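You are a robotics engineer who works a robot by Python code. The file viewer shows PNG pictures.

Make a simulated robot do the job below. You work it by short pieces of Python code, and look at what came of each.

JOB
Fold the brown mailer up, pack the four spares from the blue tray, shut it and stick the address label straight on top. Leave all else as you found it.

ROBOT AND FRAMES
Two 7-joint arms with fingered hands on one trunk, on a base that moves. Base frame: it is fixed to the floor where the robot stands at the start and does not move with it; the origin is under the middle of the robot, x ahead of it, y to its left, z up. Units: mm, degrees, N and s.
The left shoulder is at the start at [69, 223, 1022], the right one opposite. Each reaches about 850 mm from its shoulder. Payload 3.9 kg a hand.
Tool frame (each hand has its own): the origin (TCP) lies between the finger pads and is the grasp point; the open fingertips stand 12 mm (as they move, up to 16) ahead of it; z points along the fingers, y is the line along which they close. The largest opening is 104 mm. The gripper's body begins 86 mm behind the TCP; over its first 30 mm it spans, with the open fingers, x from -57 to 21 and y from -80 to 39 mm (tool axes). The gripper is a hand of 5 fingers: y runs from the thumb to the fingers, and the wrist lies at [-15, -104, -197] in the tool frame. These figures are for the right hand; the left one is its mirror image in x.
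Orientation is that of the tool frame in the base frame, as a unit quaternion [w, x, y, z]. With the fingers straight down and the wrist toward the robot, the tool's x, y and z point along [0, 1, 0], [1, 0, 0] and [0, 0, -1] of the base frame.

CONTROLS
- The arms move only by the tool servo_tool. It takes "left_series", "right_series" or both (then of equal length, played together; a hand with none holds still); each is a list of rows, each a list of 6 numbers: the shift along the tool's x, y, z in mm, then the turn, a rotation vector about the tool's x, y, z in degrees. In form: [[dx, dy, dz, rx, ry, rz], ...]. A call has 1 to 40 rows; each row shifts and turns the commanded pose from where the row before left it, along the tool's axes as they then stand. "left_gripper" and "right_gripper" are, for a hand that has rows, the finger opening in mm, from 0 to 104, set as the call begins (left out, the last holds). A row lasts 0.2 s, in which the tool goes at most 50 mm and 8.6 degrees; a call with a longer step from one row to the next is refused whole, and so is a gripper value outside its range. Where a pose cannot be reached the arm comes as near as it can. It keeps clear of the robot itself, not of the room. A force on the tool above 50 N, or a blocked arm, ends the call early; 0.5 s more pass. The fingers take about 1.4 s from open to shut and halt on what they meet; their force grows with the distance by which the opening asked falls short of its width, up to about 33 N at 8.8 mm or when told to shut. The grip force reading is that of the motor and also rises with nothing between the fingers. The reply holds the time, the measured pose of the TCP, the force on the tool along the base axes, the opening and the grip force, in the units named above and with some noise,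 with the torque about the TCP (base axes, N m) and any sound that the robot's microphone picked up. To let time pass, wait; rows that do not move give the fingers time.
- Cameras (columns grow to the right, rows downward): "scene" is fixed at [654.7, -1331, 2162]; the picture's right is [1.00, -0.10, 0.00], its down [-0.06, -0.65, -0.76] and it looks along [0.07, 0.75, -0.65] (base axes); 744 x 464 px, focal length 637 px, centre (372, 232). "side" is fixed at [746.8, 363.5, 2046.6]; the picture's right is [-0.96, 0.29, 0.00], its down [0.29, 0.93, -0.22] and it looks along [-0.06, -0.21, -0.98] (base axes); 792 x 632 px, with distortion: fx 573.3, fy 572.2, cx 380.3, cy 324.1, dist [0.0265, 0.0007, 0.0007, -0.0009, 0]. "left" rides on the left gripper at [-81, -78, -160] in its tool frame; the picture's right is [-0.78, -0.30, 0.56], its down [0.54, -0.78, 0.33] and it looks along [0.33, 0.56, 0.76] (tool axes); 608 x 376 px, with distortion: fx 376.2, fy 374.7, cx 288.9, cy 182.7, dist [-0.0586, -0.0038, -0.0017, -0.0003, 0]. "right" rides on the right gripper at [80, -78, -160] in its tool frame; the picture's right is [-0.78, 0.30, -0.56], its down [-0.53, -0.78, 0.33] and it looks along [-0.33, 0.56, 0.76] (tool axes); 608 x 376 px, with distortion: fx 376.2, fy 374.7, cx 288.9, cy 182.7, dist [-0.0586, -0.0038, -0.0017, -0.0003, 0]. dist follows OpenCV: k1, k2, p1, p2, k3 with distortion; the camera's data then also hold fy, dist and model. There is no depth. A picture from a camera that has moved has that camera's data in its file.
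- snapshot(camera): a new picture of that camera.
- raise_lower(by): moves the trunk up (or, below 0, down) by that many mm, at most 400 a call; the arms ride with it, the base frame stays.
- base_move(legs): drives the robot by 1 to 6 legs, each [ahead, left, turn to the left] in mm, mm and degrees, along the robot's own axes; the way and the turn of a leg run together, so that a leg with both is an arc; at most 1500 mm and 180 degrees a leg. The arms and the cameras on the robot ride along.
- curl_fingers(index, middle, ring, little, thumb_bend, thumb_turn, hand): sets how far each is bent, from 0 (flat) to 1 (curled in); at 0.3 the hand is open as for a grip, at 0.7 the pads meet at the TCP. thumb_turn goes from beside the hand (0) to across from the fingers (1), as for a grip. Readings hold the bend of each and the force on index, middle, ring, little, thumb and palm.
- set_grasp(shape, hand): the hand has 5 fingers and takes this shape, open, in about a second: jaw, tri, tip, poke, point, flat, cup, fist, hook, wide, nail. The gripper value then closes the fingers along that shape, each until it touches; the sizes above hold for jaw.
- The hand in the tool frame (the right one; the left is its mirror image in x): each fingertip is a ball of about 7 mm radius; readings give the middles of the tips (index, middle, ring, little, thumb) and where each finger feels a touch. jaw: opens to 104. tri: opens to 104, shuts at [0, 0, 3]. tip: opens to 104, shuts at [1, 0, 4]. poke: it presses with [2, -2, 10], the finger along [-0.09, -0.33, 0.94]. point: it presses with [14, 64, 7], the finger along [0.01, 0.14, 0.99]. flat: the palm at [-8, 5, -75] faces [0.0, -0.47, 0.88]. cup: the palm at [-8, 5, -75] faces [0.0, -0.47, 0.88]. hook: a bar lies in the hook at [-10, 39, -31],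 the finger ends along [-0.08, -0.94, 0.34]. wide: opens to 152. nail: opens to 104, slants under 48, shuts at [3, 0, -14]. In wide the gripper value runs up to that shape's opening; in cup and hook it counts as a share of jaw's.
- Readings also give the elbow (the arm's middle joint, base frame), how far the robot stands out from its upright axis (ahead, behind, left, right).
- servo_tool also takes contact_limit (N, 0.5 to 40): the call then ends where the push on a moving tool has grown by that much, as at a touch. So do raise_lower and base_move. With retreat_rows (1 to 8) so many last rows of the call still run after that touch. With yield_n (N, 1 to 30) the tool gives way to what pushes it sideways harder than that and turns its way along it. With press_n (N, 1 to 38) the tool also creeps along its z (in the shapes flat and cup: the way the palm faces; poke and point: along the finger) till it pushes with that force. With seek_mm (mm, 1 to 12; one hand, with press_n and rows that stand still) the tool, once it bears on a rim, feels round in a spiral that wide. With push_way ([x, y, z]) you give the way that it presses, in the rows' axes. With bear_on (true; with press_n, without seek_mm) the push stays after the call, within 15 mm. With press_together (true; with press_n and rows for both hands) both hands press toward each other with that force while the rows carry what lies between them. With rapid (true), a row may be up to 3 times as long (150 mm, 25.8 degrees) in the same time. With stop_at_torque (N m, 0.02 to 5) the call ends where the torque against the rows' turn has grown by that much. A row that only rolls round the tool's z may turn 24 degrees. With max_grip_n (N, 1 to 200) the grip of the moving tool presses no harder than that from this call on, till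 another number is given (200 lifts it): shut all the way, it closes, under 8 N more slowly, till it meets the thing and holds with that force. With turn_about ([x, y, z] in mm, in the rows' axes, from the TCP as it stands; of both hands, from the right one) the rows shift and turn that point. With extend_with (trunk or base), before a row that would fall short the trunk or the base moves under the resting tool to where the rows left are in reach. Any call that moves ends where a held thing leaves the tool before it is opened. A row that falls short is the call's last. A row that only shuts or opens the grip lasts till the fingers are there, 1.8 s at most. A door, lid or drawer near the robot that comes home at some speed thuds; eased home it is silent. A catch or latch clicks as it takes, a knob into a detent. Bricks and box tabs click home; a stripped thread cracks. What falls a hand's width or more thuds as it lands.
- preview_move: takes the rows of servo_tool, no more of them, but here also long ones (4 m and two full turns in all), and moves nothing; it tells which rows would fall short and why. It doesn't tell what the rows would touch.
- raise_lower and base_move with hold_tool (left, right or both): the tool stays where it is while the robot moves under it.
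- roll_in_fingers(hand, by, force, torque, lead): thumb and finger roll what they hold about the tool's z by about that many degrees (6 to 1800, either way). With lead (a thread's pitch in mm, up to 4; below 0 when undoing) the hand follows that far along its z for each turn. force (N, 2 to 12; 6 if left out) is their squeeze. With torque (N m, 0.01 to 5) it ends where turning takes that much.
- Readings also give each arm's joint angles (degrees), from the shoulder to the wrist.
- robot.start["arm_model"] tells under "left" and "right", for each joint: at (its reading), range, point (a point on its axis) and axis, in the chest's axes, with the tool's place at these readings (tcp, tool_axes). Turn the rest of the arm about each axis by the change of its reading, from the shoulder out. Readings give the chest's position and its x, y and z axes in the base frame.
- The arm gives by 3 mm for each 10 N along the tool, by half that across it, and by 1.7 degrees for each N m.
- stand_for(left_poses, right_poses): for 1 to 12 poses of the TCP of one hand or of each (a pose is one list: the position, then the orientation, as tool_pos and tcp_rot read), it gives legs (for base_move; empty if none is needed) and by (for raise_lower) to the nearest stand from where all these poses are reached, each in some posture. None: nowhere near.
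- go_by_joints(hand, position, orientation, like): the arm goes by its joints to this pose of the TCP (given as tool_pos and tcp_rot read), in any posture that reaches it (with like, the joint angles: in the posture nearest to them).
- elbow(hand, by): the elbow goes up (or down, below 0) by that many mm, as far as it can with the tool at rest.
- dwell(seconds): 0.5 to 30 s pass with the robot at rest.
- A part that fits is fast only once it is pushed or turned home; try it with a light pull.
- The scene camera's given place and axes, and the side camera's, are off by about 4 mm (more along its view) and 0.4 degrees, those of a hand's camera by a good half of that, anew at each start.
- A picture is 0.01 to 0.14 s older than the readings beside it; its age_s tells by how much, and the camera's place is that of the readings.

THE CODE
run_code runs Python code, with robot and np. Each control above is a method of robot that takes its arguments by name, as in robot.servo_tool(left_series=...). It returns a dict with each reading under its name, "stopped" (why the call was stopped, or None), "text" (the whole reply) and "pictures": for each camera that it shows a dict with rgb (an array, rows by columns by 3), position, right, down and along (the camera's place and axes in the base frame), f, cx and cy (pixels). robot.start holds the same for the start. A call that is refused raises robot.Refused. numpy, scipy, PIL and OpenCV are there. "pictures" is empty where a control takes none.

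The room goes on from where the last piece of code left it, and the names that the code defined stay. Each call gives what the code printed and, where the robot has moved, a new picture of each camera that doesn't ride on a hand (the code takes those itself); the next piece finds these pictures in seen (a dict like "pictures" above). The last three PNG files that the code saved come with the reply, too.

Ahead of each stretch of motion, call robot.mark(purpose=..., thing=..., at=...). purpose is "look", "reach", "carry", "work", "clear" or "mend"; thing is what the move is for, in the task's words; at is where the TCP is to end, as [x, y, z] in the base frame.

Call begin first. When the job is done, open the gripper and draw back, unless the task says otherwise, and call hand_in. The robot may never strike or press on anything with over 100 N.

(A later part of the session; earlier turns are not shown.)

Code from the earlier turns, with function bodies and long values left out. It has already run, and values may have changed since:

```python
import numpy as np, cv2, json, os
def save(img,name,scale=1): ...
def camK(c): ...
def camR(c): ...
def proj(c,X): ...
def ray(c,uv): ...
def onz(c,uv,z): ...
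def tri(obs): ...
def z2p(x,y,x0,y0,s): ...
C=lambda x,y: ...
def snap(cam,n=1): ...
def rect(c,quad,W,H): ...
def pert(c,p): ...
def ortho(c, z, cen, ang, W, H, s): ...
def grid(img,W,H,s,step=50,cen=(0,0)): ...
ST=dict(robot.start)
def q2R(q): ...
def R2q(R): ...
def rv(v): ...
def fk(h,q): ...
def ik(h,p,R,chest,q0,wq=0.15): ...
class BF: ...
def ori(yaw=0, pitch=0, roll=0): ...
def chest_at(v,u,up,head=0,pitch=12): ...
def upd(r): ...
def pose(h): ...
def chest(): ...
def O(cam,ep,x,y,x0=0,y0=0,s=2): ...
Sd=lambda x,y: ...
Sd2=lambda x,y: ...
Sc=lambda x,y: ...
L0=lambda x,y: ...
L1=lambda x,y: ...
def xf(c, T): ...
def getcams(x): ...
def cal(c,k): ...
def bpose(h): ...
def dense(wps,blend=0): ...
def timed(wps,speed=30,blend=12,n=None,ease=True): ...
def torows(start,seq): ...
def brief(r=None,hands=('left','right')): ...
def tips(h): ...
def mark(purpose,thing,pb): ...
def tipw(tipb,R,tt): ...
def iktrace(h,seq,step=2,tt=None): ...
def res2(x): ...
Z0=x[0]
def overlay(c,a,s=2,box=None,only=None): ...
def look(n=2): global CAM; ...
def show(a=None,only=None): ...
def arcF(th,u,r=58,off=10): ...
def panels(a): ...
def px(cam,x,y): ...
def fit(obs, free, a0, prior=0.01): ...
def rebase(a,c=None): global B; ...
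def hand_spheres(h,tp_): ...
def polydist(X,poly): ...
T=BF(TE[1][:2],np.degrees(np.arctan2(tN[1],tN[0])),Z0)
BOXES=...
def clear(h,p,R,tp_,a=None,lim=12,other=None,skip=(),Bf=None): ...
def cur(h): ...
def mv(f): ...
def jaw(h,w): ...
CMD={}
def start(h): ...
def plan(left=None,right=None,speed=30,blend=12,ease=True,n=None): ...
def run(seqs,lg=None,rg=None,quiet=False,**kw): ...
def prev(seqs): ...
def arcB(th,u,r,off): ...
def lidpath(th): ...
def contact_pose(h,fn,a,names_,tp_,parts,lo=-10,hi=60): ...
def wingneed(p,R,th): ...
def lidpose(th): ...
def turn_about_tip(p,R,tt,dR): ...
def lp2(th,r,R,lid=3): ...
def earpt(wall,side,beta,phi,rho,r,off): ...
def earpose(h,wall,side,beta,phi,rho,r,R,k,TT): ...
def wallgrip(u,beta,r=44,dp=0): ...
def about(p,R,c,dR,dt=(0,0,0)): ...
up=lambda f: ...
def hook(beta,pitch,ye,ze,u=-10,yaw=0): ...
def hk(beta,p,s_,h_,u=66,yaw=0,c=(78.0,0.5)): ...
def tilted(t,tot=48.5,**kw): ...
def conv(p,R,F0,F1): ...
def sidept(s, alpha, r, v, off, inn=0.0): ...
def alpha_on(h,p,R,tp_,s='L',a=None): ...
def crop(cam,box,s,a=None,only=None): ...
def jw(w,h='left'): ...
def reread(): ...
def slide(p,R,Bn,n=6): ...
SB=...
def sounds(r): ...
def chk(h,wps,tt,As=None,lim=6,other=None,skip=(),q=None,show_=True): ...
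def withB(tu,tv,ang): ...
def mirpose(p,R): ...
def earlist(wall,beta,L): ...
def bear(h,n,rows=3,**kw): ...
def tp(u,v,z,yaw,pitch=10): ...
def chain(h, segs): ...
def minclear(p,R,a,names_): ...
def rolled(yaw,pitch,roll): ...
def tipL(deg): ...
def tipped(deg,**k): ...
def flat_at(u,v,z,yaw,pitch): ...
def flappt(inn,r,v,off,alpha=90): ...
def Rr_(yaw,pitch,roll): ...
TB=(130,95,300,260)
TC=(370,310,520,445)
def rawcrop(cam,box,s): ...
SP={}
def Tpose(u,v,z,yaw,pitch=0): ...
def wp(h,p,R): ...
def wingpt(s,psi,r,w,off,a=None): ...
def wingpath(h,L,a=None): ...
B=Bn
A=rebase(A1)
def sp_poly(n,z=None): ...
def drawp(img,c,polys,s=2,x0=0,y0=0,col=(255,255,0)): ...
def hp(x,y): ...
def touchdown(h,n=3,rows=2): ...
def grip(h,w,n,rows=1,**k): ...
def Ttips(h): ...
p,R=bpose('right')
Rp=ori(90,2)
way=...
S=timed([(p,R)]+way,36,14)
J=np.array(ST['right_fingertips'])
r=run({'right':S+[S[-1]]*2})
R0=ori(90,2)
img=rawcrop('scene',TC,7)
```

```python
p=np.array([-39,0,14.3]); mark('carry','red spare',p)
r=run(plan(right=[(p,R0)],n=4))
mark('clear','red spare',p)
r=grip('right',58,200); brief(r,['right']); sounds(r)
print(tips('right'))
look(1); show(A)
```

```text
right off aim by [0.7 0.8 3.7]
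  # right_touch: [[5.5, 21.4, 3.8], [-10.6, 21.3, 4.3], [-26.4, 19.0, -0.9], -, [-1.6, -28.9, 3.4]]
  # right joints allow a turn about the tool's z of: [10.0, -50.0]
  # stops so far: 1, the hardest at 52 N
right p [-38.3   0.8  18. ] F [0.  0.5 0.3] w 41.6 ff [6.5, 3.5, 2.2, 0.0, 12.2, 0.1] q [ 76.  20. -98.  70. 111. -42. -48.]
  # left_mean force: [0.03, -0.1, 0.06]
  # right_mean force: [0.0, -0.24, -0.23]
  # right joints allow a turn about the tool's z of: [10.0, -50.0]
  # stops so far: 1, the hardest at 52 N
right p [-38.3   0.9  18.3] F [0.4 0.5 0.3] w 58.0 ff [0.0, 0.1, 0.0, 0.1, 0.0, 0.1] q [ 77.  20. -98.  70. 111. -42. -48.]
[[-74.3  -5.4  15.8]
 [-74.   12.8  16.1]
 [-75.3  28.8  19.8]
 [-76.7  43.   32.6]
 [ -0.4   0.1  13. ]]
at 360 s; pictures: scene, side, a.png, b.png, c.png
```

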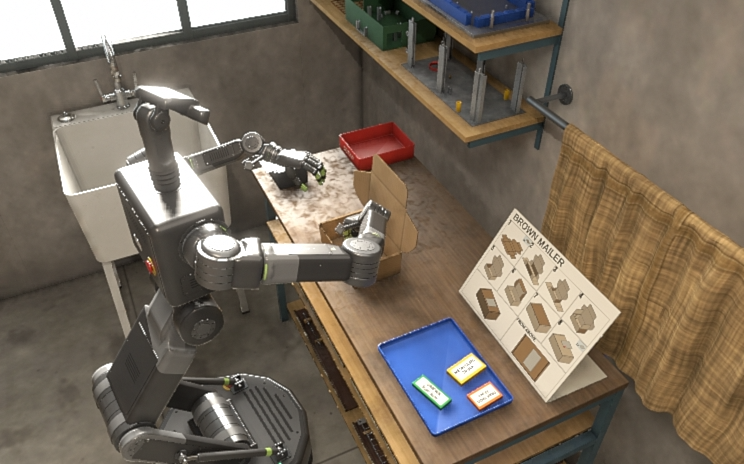

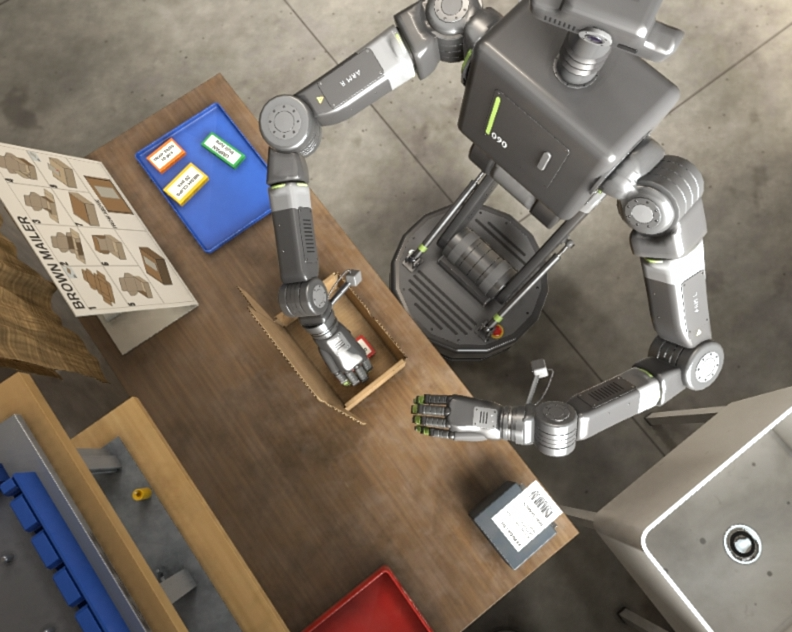

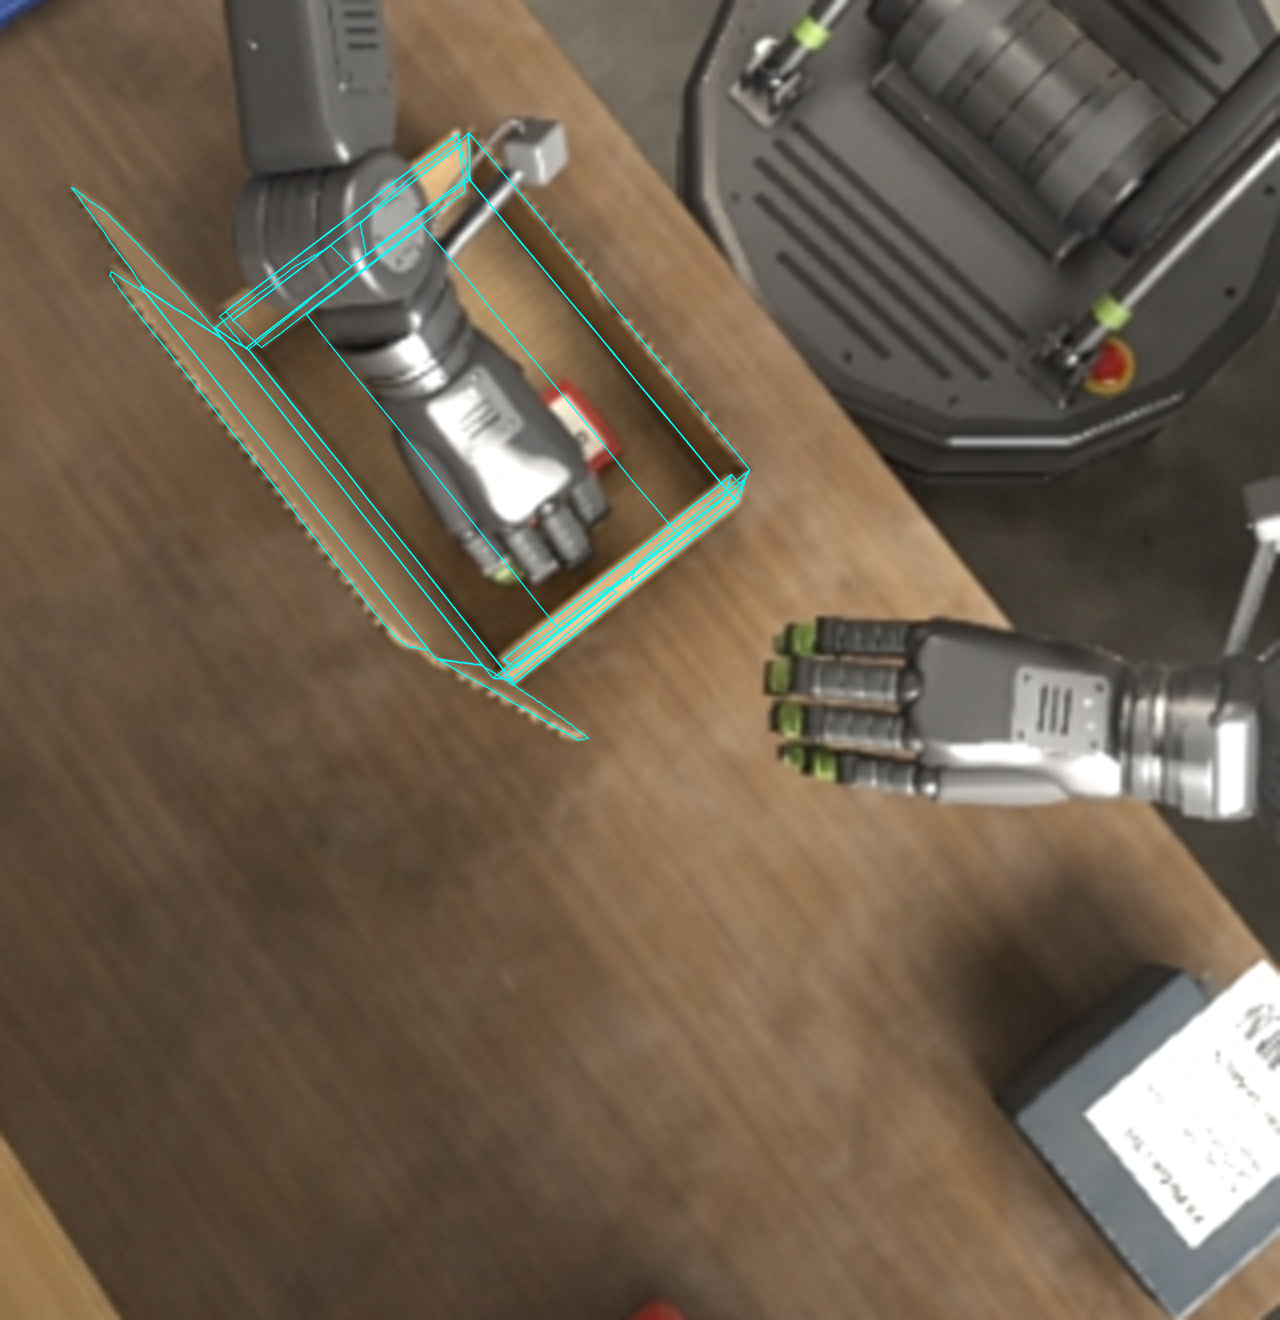

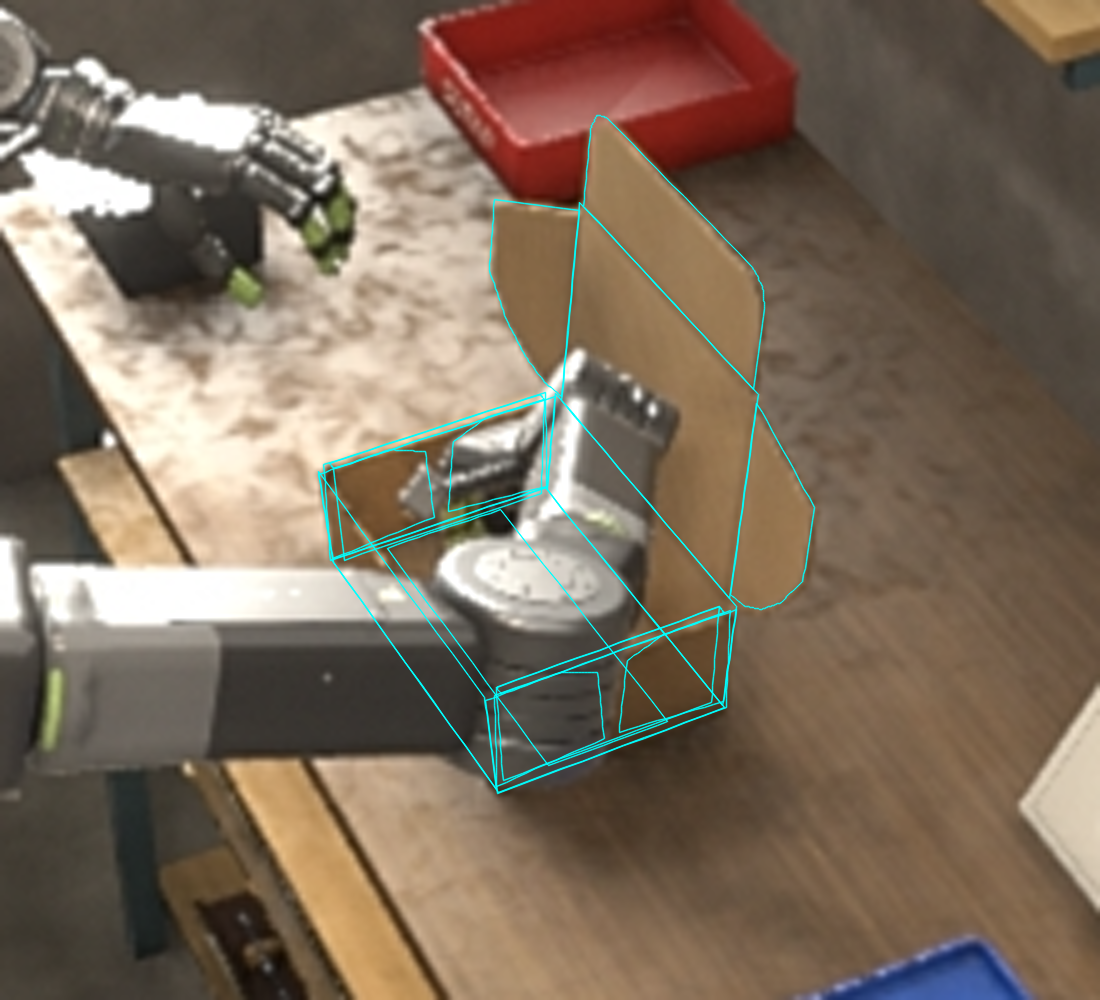

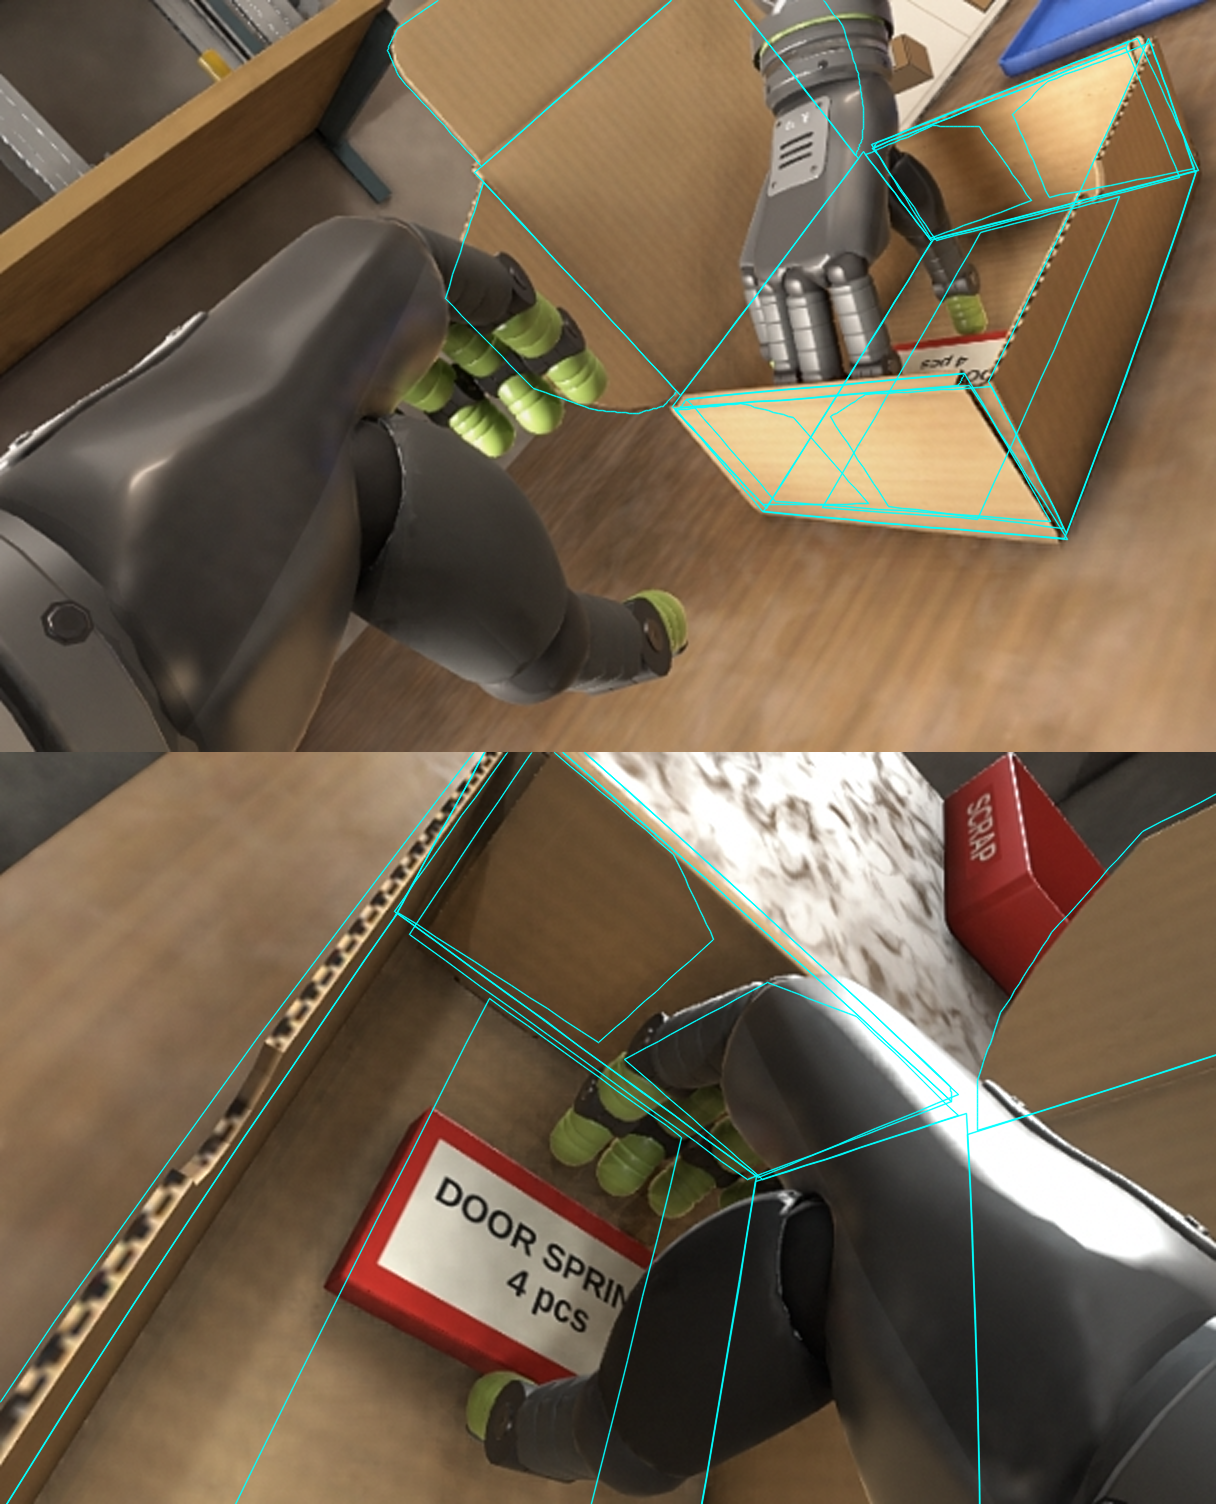

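```python
print(clear('right',bpose('right')[0],R0,jw(88,'right'),A,lim=14))
def sp_pose(n,yaw,z,dx=0,dy=0,pitch=1):
    cu,cv_=SP[n][:2]; R=ori(yaw,pitch); Rf=ori(yaw,0)
    p=np.array([cu,cv_,z])+Rf@np.array([dx,dy,0]); return conv(p,R,T,B)
pre=sp_pose('orange',8,62,dx=3,dy=-6); 
W1=[(np.array([-36,0,60.]),R0),(np.array([-10,-15,125.]),ori(80,2))]
W2=[(np.array([200,-70,130.]),ori(50,2)),(pre[0]+[-110,-40,55],ori(18,1)),pre]
q=chk('right',W1+W2+[sp_pose('orange',8,12,dx=3,dy=-6)],jw(88,'right'),A,lim=25)
print(prev(plan(right=W1+W2,speed=42,blend=30)))
```

```text
{'middle/inL': 3, 'thumb_tip/base': 4, 'middle_tip/inL': 4, 'ring/inL': 6, 'middle_tip/base': 7, 'middle/backL': 7}
0 [-36   0  60] q [ 71  22 -82  74  97 -54 -41] err 0 0 elb [ 319 -162  282] {'middle/spineL': 6, 'middle/inL': 6, 'middle_tip/spineL': 7, 'middle_tip/inL': 7, 'ring_tip/spineL': 10, 'ring/spineL': 10}
1 [-10 -15 125] q [ 73  30 -75  90  86 -58 -20] err 0 0 elb [ 363 -172  296] {}
2 [200 -70 130] q [ 62  69 -68 121  74 -52   8] err 0 0 elb [ 535 -315  326] {}
3 [494  -7 117] q [ 54  87 -64  91  96 -41 -13] err 0 0 elb [ 570 -401  371] {}
4 [604  33  62] q [ 45  76 -54  62 100 -42 -25] err 0 0 elb [ 553 -359  324] {}
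5 [604  33  12] q [ 36  70 -43  56  98 -40 -30] err 0 0 elb [ 541 -352  288] {'index_tip/tray': -8, 'middle_tip/tray': -8, 'thumb_tip/tray': -8, 'ring_tip/tray': -6, 'thumb_tip/table': 3, 'middle_tip/table': 4}
every row is in reach
True
at 360 s; pictures: scene, side
```

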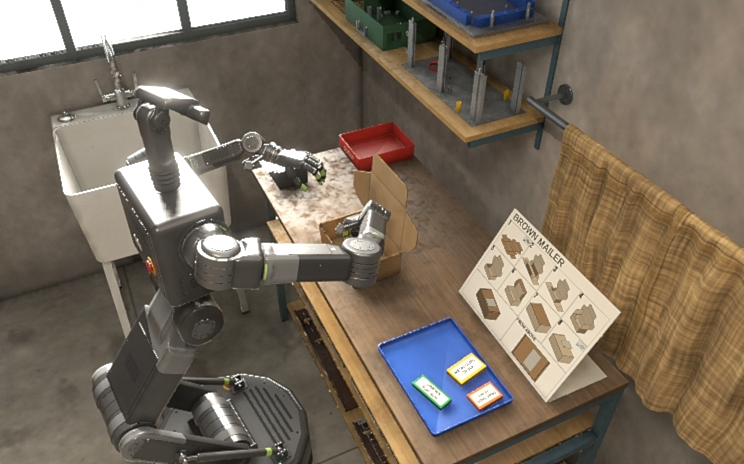

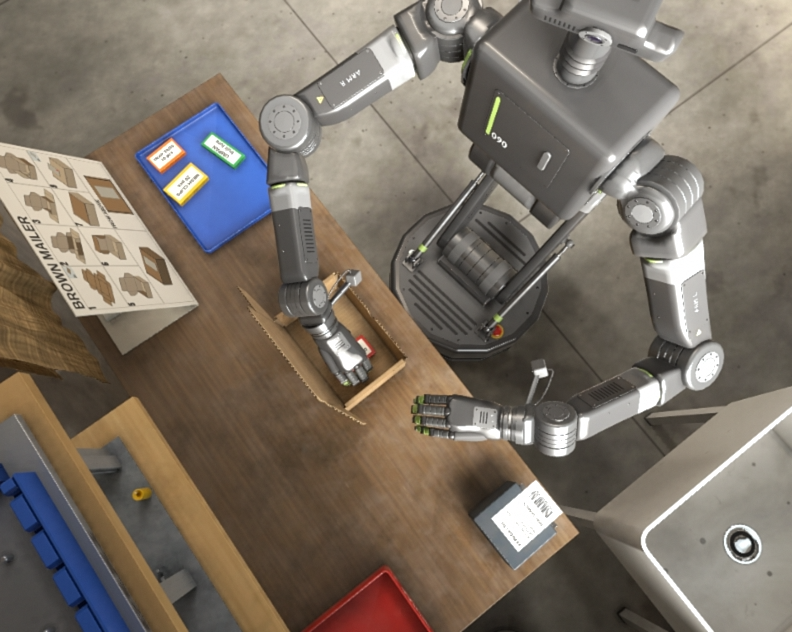

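```python
W1=[(np.array([-30,0,62.]),R0),(np.array([-5,-15,128.]),ori(80,2))]
mark('reach','orange spare',pre[0])
r=run(plan(right=W1+W2,speed=42,blend=30),rg=88)
look(2)
def trayview(ns,extra=[]):
    c=CAM['right']; img=rawcrop('right',(0,0,608,376),2)
    rim=T.w([[940,50,12],[1243,50,12],[1243,280,12],[940,280,12]])
    drawp(img,c,[sp_poly(n) for n in ns]+[rim]); drawp(img,c,extra,col=(255,0,255)); save(img,'c.png')
def foot(h,pR,z=None):
    p,R=pR; tt=np.array(ST[h+'_fingertips'])@R.T+p; th=np.linspace(0,2*np.pi,13)[:-1]
    return [B.w(np.c_[t[0]+7*np.cos(th),t[1]+7*np.sin(th),np.full(12,t[2] if z is None else z)]) for t in tt[[0,1,2,4]]]
trayview(['orange','yellow','green'],foot('right',sp_pose('orange',8,12,dx=3,dy=-6),12))
```

```text
# right joints allow a turn about the tool's z of: [0.0, -40.0]
  # stops so far: 1, the hardest at 52 N
right p [605.2  33.2  61.5] F [0.4 0.4 0.1] w 89.3 ff [0.0, 0.0, 0.1, 0.0, 0.0, 0.0] q [  90.   77. -115.   62.  124.  -32.  -32.]
at 364 s; pictures: scene, side, c.png
```

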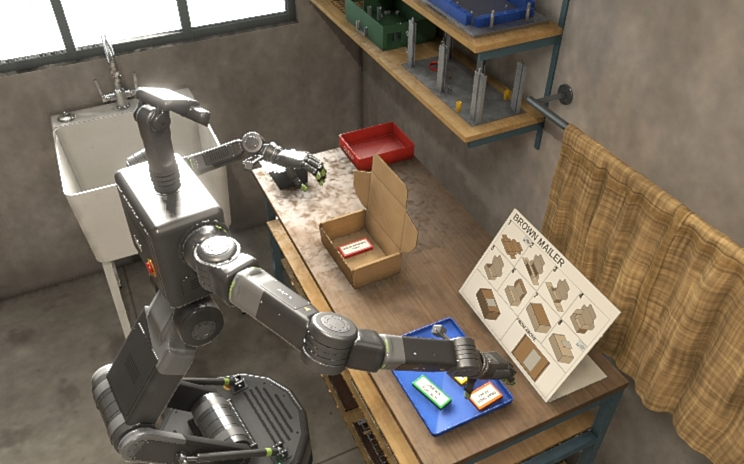

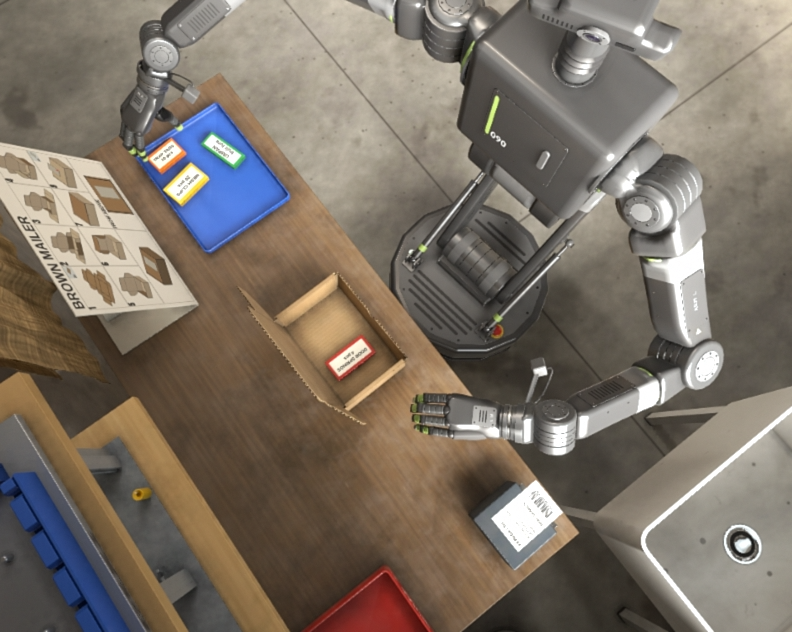

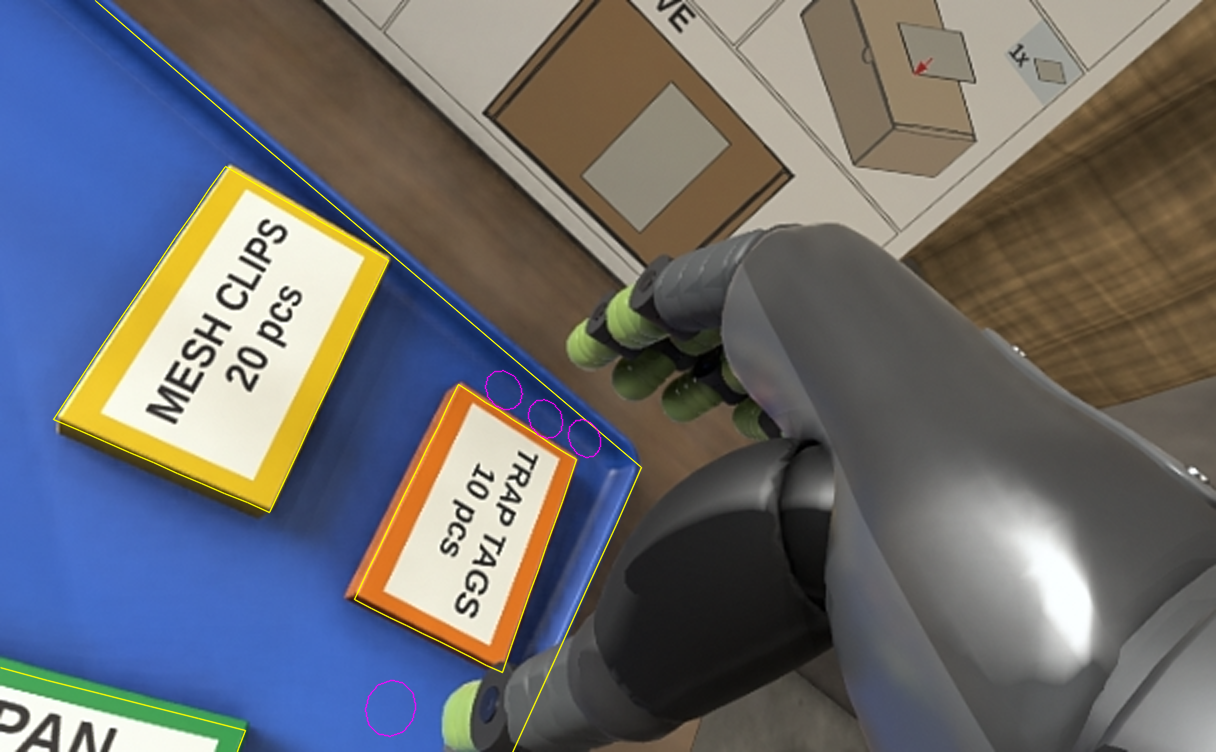

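```python
g=sp_pose('orange',8,13.5,dx=5,dy=-6)
mark('reach','orange spare',g[0])
r=run(plan(right=[g],n=5),contact_limit=6)
print(Ttips('right'))
```

```text
# right joints allow a turn about the tool's z of: [0.0, -30.0]
  # stops so far: 1, the hardest at 52 N
right p [601.3  33.3  14.9] F [-0.   0.4  0.8] w 89.4 ff [0.0, 0.0, 0.0, 0.1, 0.0, 0.0] q [  85.   74. -118.   59.  134.  -26.  -39.]
[[1181.   267.8   11.7]
 [1198.8  269.7   11.6]
 [1214.9  274.    15.2]
 [1229.4  272.3   30.1]
 [1201.8  166.5   11.5]]
at 368 s; pictures: scene, side
```

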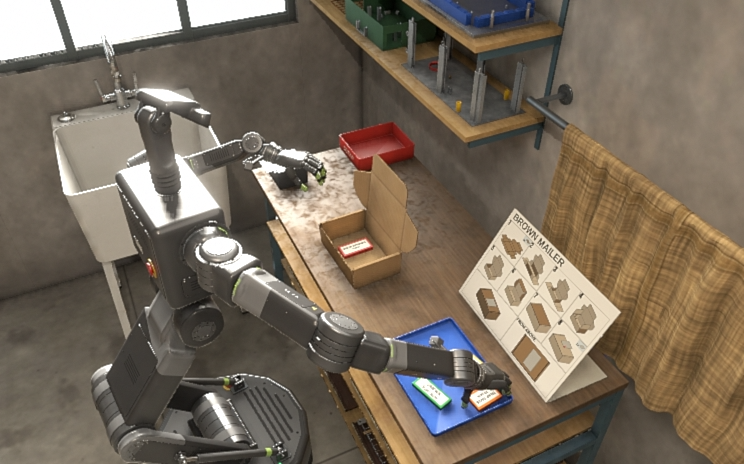

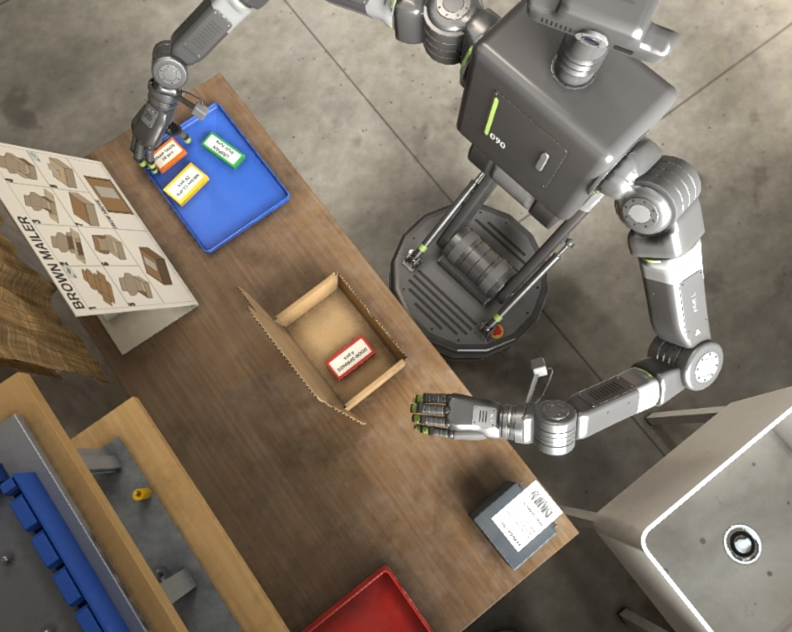

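```python
r=touchdown('right',3,4); brief(r,['right']); print(Ttips('right'))
if Ttips('right')[[0,1,4],2].max()<9.5:
    r=grip('right',0,12); brief(r,['right']); print(Ttips('right'))
look(1); trayview(['orange','yellow','green'])
```

```text
# left_mean force: [-0.15, 0.06, -0.1]
  # right_mean force: [0.0, -0.08, 1.1]
  # right_touch: [-, [-7.1, 53.0, 11.9], -, -, [-0.1, -52.2, 9.8]]
  # right joints allow a turn about the tool's z of: [0.0, -30.0]
  # stops so far: 1, the hardest at 52 N
right p [599.8  33.5  10.1] F [-0.   0.2  2.6] w 89.2 ff [0.1, 1.8, 0.0, 0.0, 0.6, 0.0] q [  84.   74. -118.   58.  135.  -26.  -40.]
[[1179.5  268.1    6.9]
 [1197.3  270.     6.8]
 [1213.4  274.2   10.5]
 [1227.9  272.5   25.5]
 [1200.3  166.8    6.6]]
  # left_mean force: [0.28, 0.11, 0.26]
  # right_mean force: [-0.3, 0.08, 3.17]
  # right_touch: [-, [-7.9, 44.5, 10.5], -, -, [2.5, -49.6, 10.1]]
  # right joints allow a turn about the tool's z of: [0.0, -30.0]
  # stops so far: 1, the hardest at 52 N
right p [600.2  33.1  10.4] F [ 0.1 -0.7  3.3] w 73.7 ff [0.2, 1.2, 0.0, 0.0, 2.6, 0.0] q [  84.   73. -118.   58.  135.  -26.  -40.]
[[1181.   260.4    6.9]
 [1198.2  262.4    6.5]
 [1213.3  265.6    9.5]
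 [1228.6  261.9   22.7]
 [1199.4  172.4    6.4]]
at 370 s; pictures: scene, side, c.png
```

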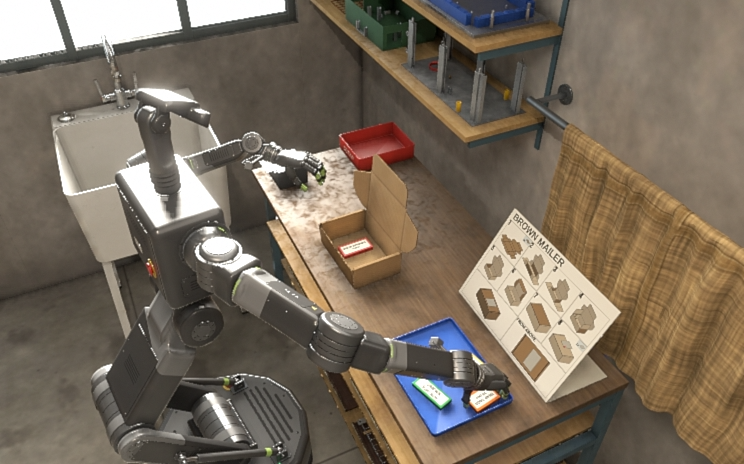

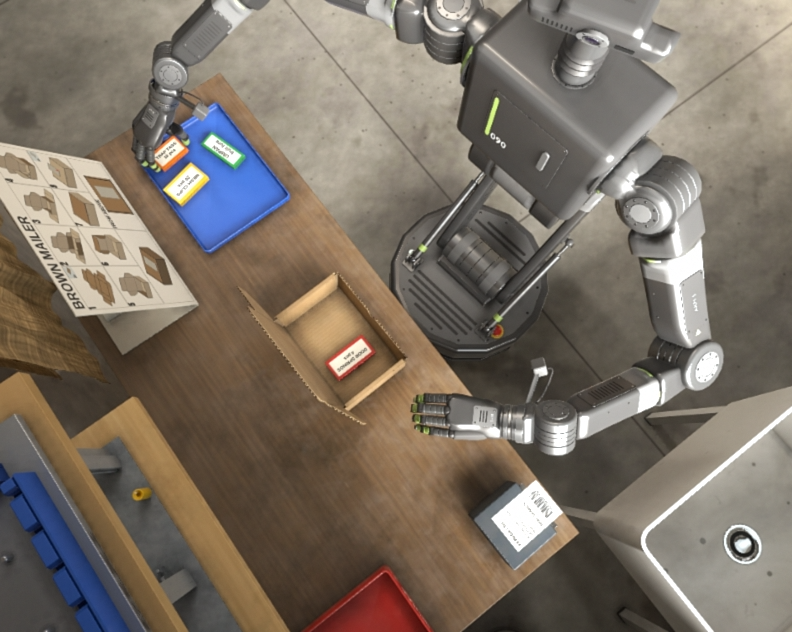

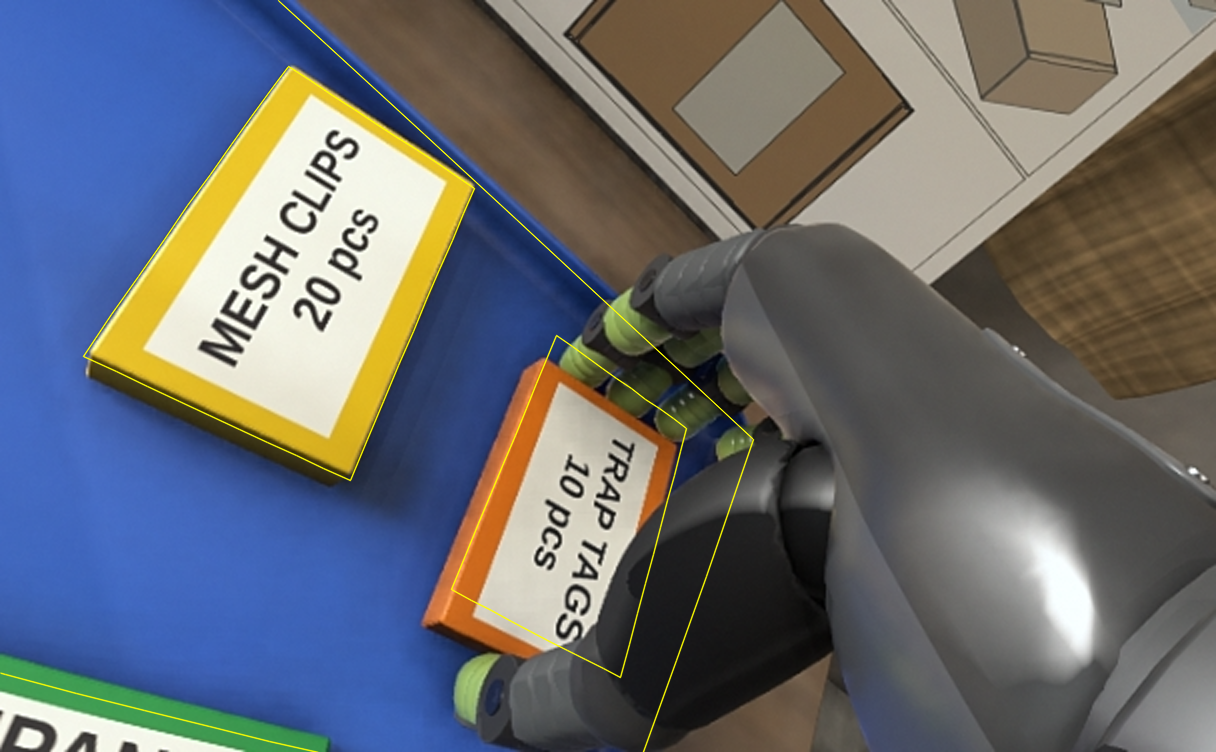

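```python
r=upd(robot.servo_tool(right_series=[[0]*6]*2)); brief(r,['right']); print(Ttips('right'))
```

```text
# left_mean force: [0.1, 0.02, -0.11]
  # right_mean force: [-0.86, -0.16, 3.55]
  # right_touch: [[5.7, 36.7, 4.3], [-11.0, 36.8, 4.2], [-27.6, 36.5, 0.7], -, [0.9, -41.0, 4.9]]
  # right joints allow a turn about the tool's z of: [0.0, -30.0]
  # stops so far: 1, the hardest at 52 N
right p [601.4  33.   12.8] F [ 0.7 -0.4  3.6] w 68.7 ff [5.8, 3.8, 1.4, 0.1, 14.9, 0.1] q [  84.   73. -118.   58.  135.  -26.  -40.]
[[1182.8  257.8    8.8]
 [1199.   260.8    8.8]
 [1216.5  265.    13.3]
 [1231.8  262.    25.2]
 [1201.1  175.4    9.4]]
at 371 s; pictures: scene, side
```

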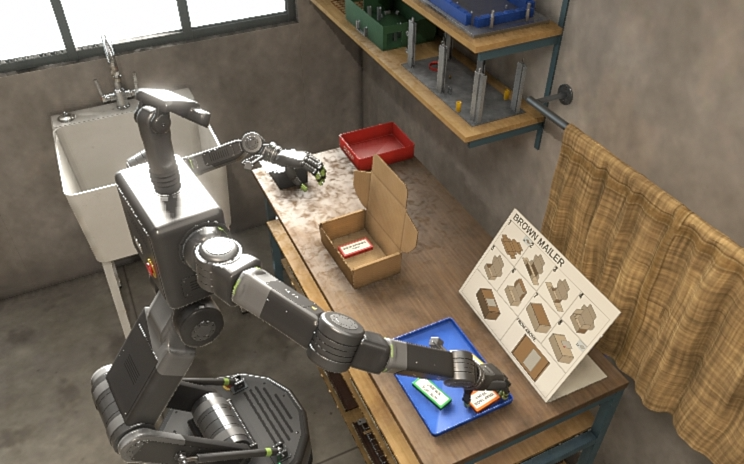

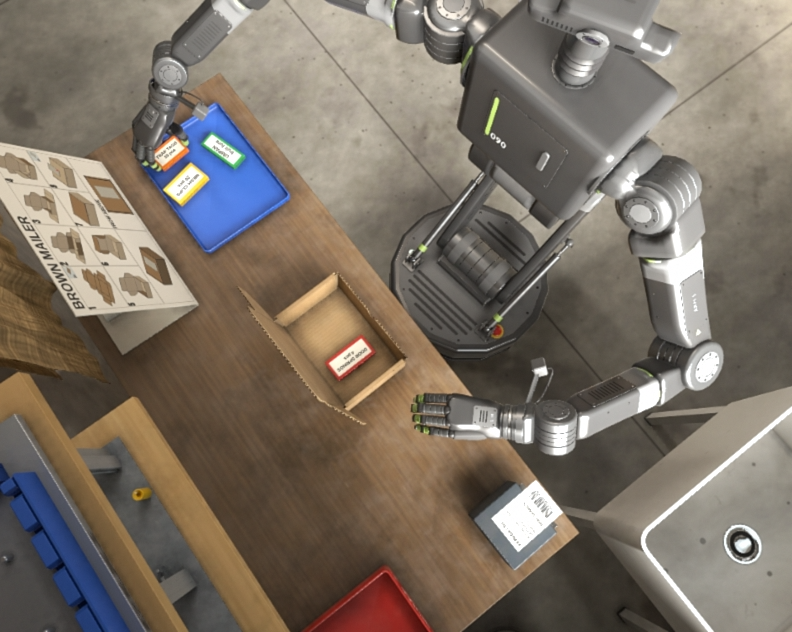

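```python
look(1); trayview(['orange','yellow','green'])
img=rawcrop('scene',TC,7); save(img,'b.png')
for v in (-6,0,6):
  for pit in (1,):
    print(v,clear('right',np.array([-36,v,29.]),ori(0,pit),jw(69,'right'),A,lim=14))
    print(v,clear('right',np.array([-36,v,29.]),ori(0,pit),jw(84,'right'),A,lim=14))
    print(v,clear('right',np.array([-36,v,70.]),ori(0,pit),jw(84,'right'),A,lim=14))
save(crop('side',SB,4,A),'a.png')
```

```text
-6 {'thumb/front': 13}
-6 {'thumb/front': 11, 'thumb_tip/front': 12}
-6 {}
0 {}
0 {'middle/back': 11, 'middle_tip/back': 12}
0 {}
6 {'middle/back': 9, 'middle_tip/back': 10, 'middle/lid': 10, 'ring/back': 14}
6 {'middle/back': 5, 'middle_tip/back': 6, 'ring_tip/back': 9, 'ring/back': 9, 'middle/lid': 9, 'index/back': 14}
6 {'middle/lid': 9, 'middle_tip/lid': 10, 'middle/back': 12, 'middle_tip/back': 12, 'ring/lid': 12, 'ring_tip/lid': 13}
at 371 s; pictures: c.png, b.png, a.png
```

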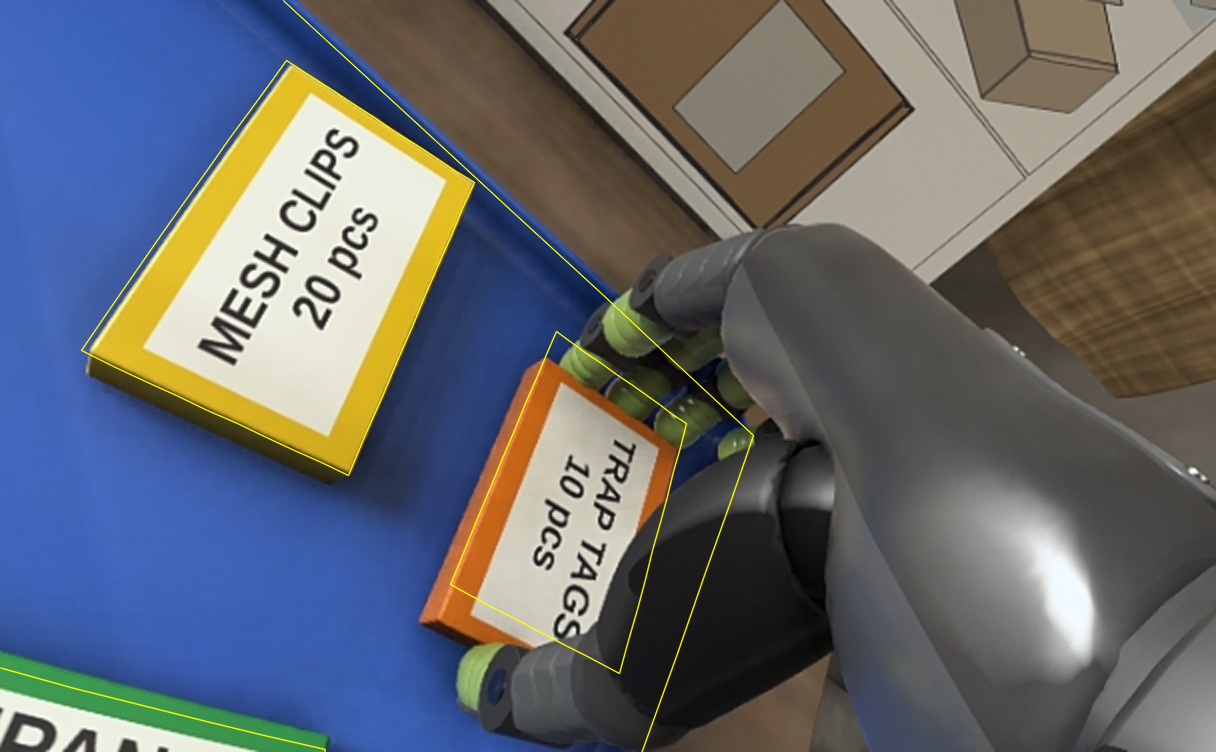

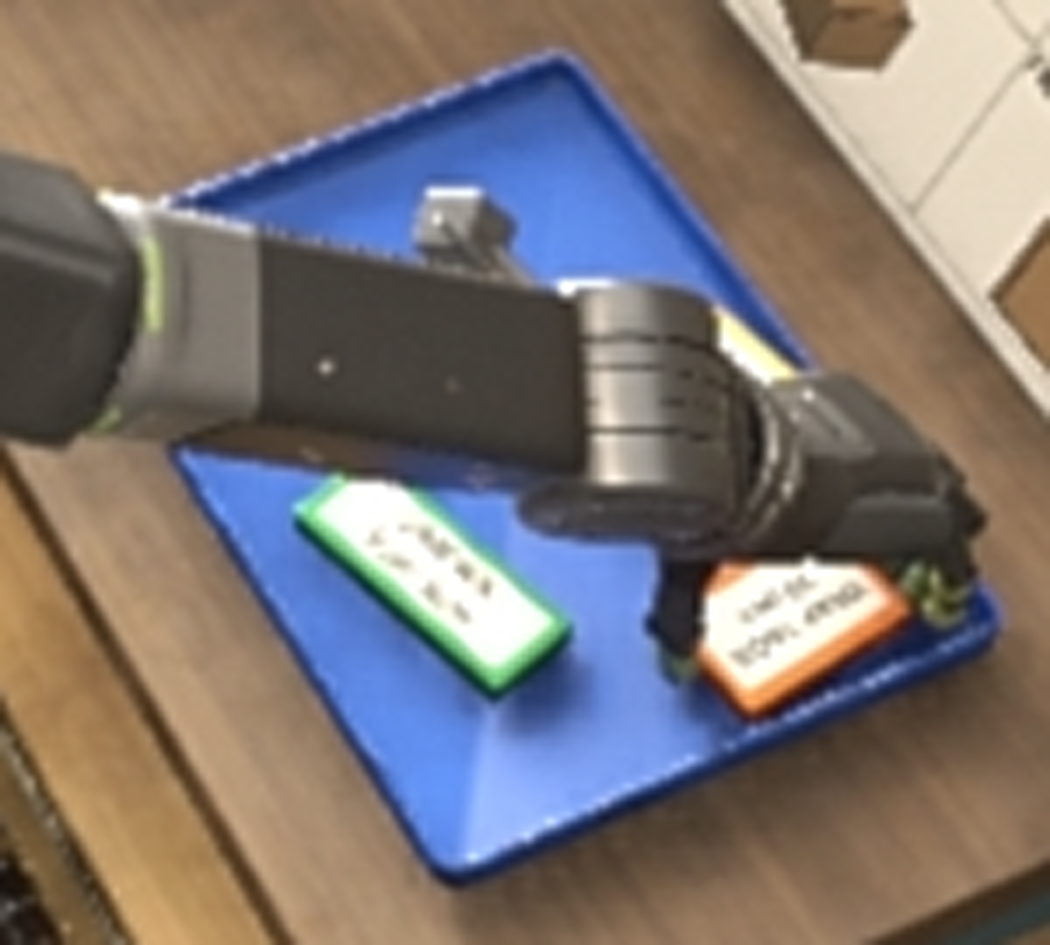

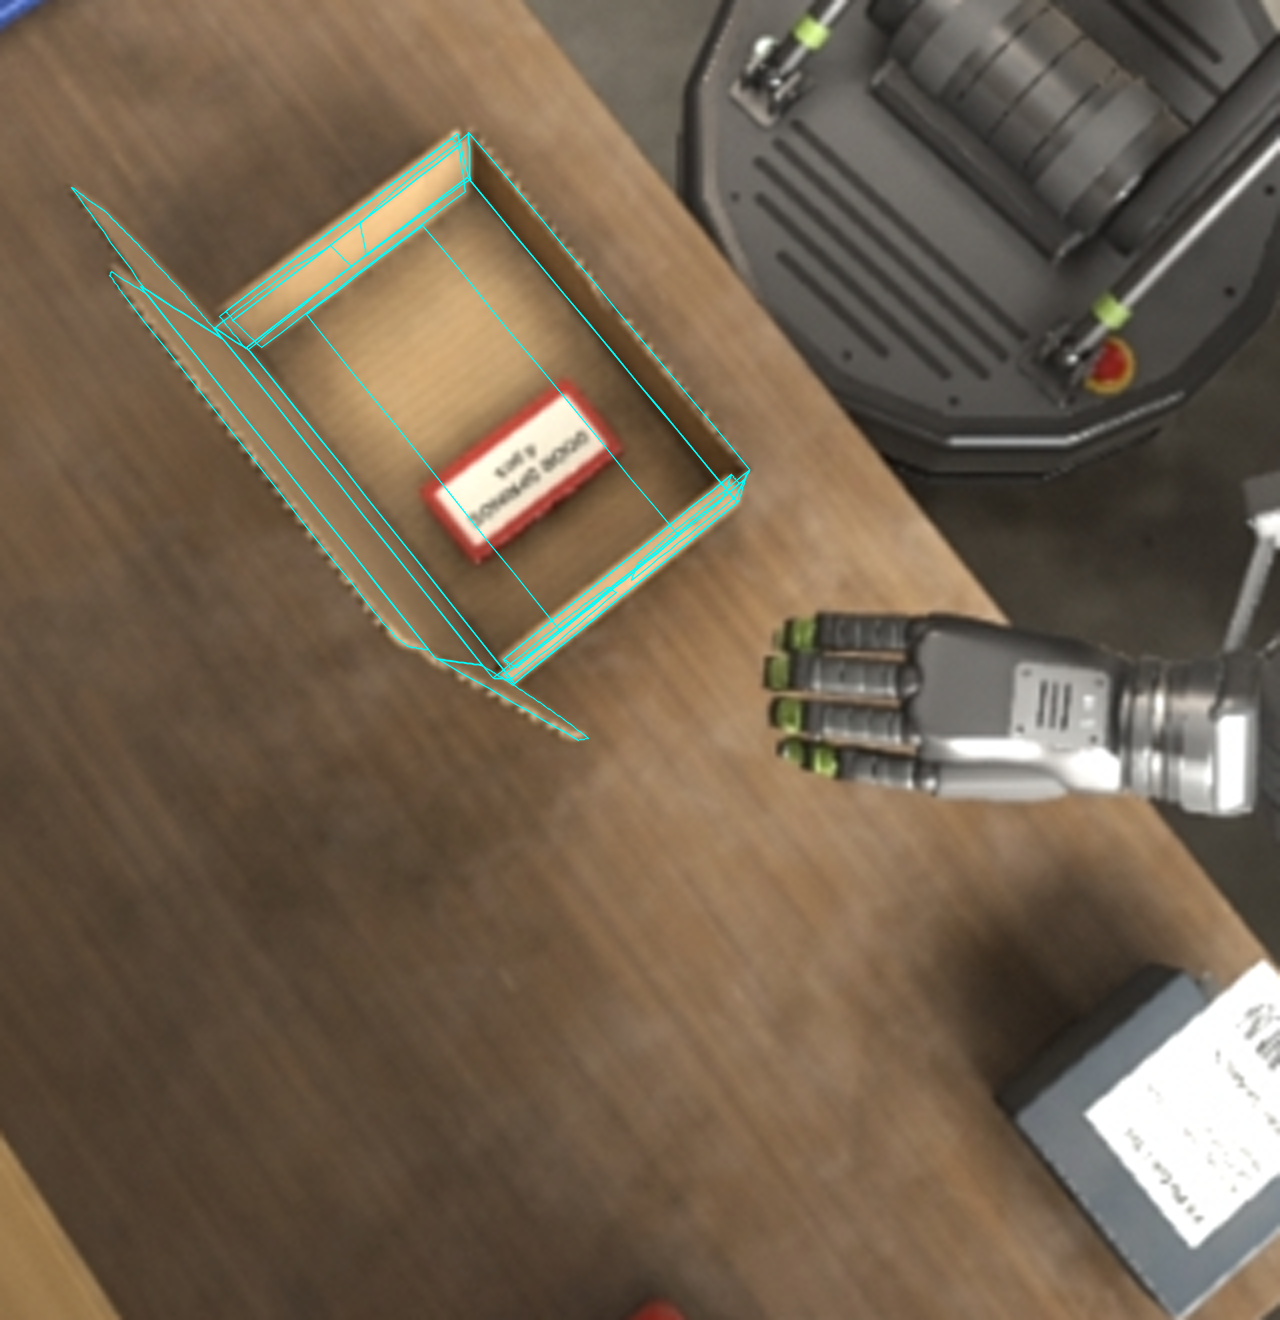

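```python
rc=np.array([B.l(onz(CAM['side'],px('side',x,y),Z0+15)).ravel() for x,y in[(567,380),(620,452),(478,558),(421,487)]]); print(rc,rc.mean(0))
uc,vc=rc.mean(0)[:2]
p0,Rr0=bpose('right')
Rp=ori(0,1)
pre=(np.array([uc-5,-3,52.]),Rp)
W=[(p0+[0,-3,60],Rr0),(np.array([400,-30,125.]),ori(3,1)),(np.array([120,-25,128.]),Rp),(np.array([uc+5,-8,122.]),Rp),pre]
q=chk('right',W,np.array(ST['right_fingertips']),A,lim=25,other=cur('left'))
ok=prev(plan(right=W,speed=40,blend=35))
if ok:
    mark('carry','orange spare',pre[0])
    r=run(plan(right=W,speed=40,blend=35)); sounds(r)
look(1); show(A)
```

```text
[[-10.1 -46.   15. ]
 [-58.7 -43.4  15. ]
 [-55.5  50.6  15. ]
 [ -6.5  50.6  15. ]] [-32.7   2.9  15. ]
0 [601  30  73] q [ 73  80 -88  65 108 -38 -23] err 0 0 elb [ 561 -359  352] {}
1 [400 -30 125] q [ 67  87 -76 115  60 -51  41] err 0 0 elb [ 572 -396  365] {}
2 [120 -25 128] q [ 79  43 -87 118  43 -85  83] err 0 0 elb [ 431 -197  326] {}
3 [-28  -8 122] q [ 85  16 -94  98  46 -86  92] err 0 0 elb [ 288 -142  344] {}
4 [-38  -3  52] q [ 76  13 -94  92  36 -82  91] err 0 0 elb [ 275 -151  291] {'thumb/front': 20, 'middle/back': 21, 'middle_tip/back': 21, 'middle/lid': 21, 'thumb_tip/front': 22, 'ring/back': 23}
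every row is in reach
right off aim by [ 1.9  2.1 -4.7]
  # right_touch: [[6.6, 37.7, 4.1], [-11.4, 36.8, 4.3], [-27.5, 37.2, 1.9], -, [0.0, -38.1, 3.2]]
  # right joints allow a turn about the tool's z of: [110.0, -60.0]
  # stops so far: 1, the hardest at 52 N
right p [-35.8  -0.9  47.3] F [0.8 0.  0.1] w 68.5 ff [6.0, 3.8, 1.8, 0.0, 11.6, 0.1] q [  89.   11. -111.   93.   46.  -73.  102.]
at 376 s; pictures: scene, side, a.png, b.png, c.png
```

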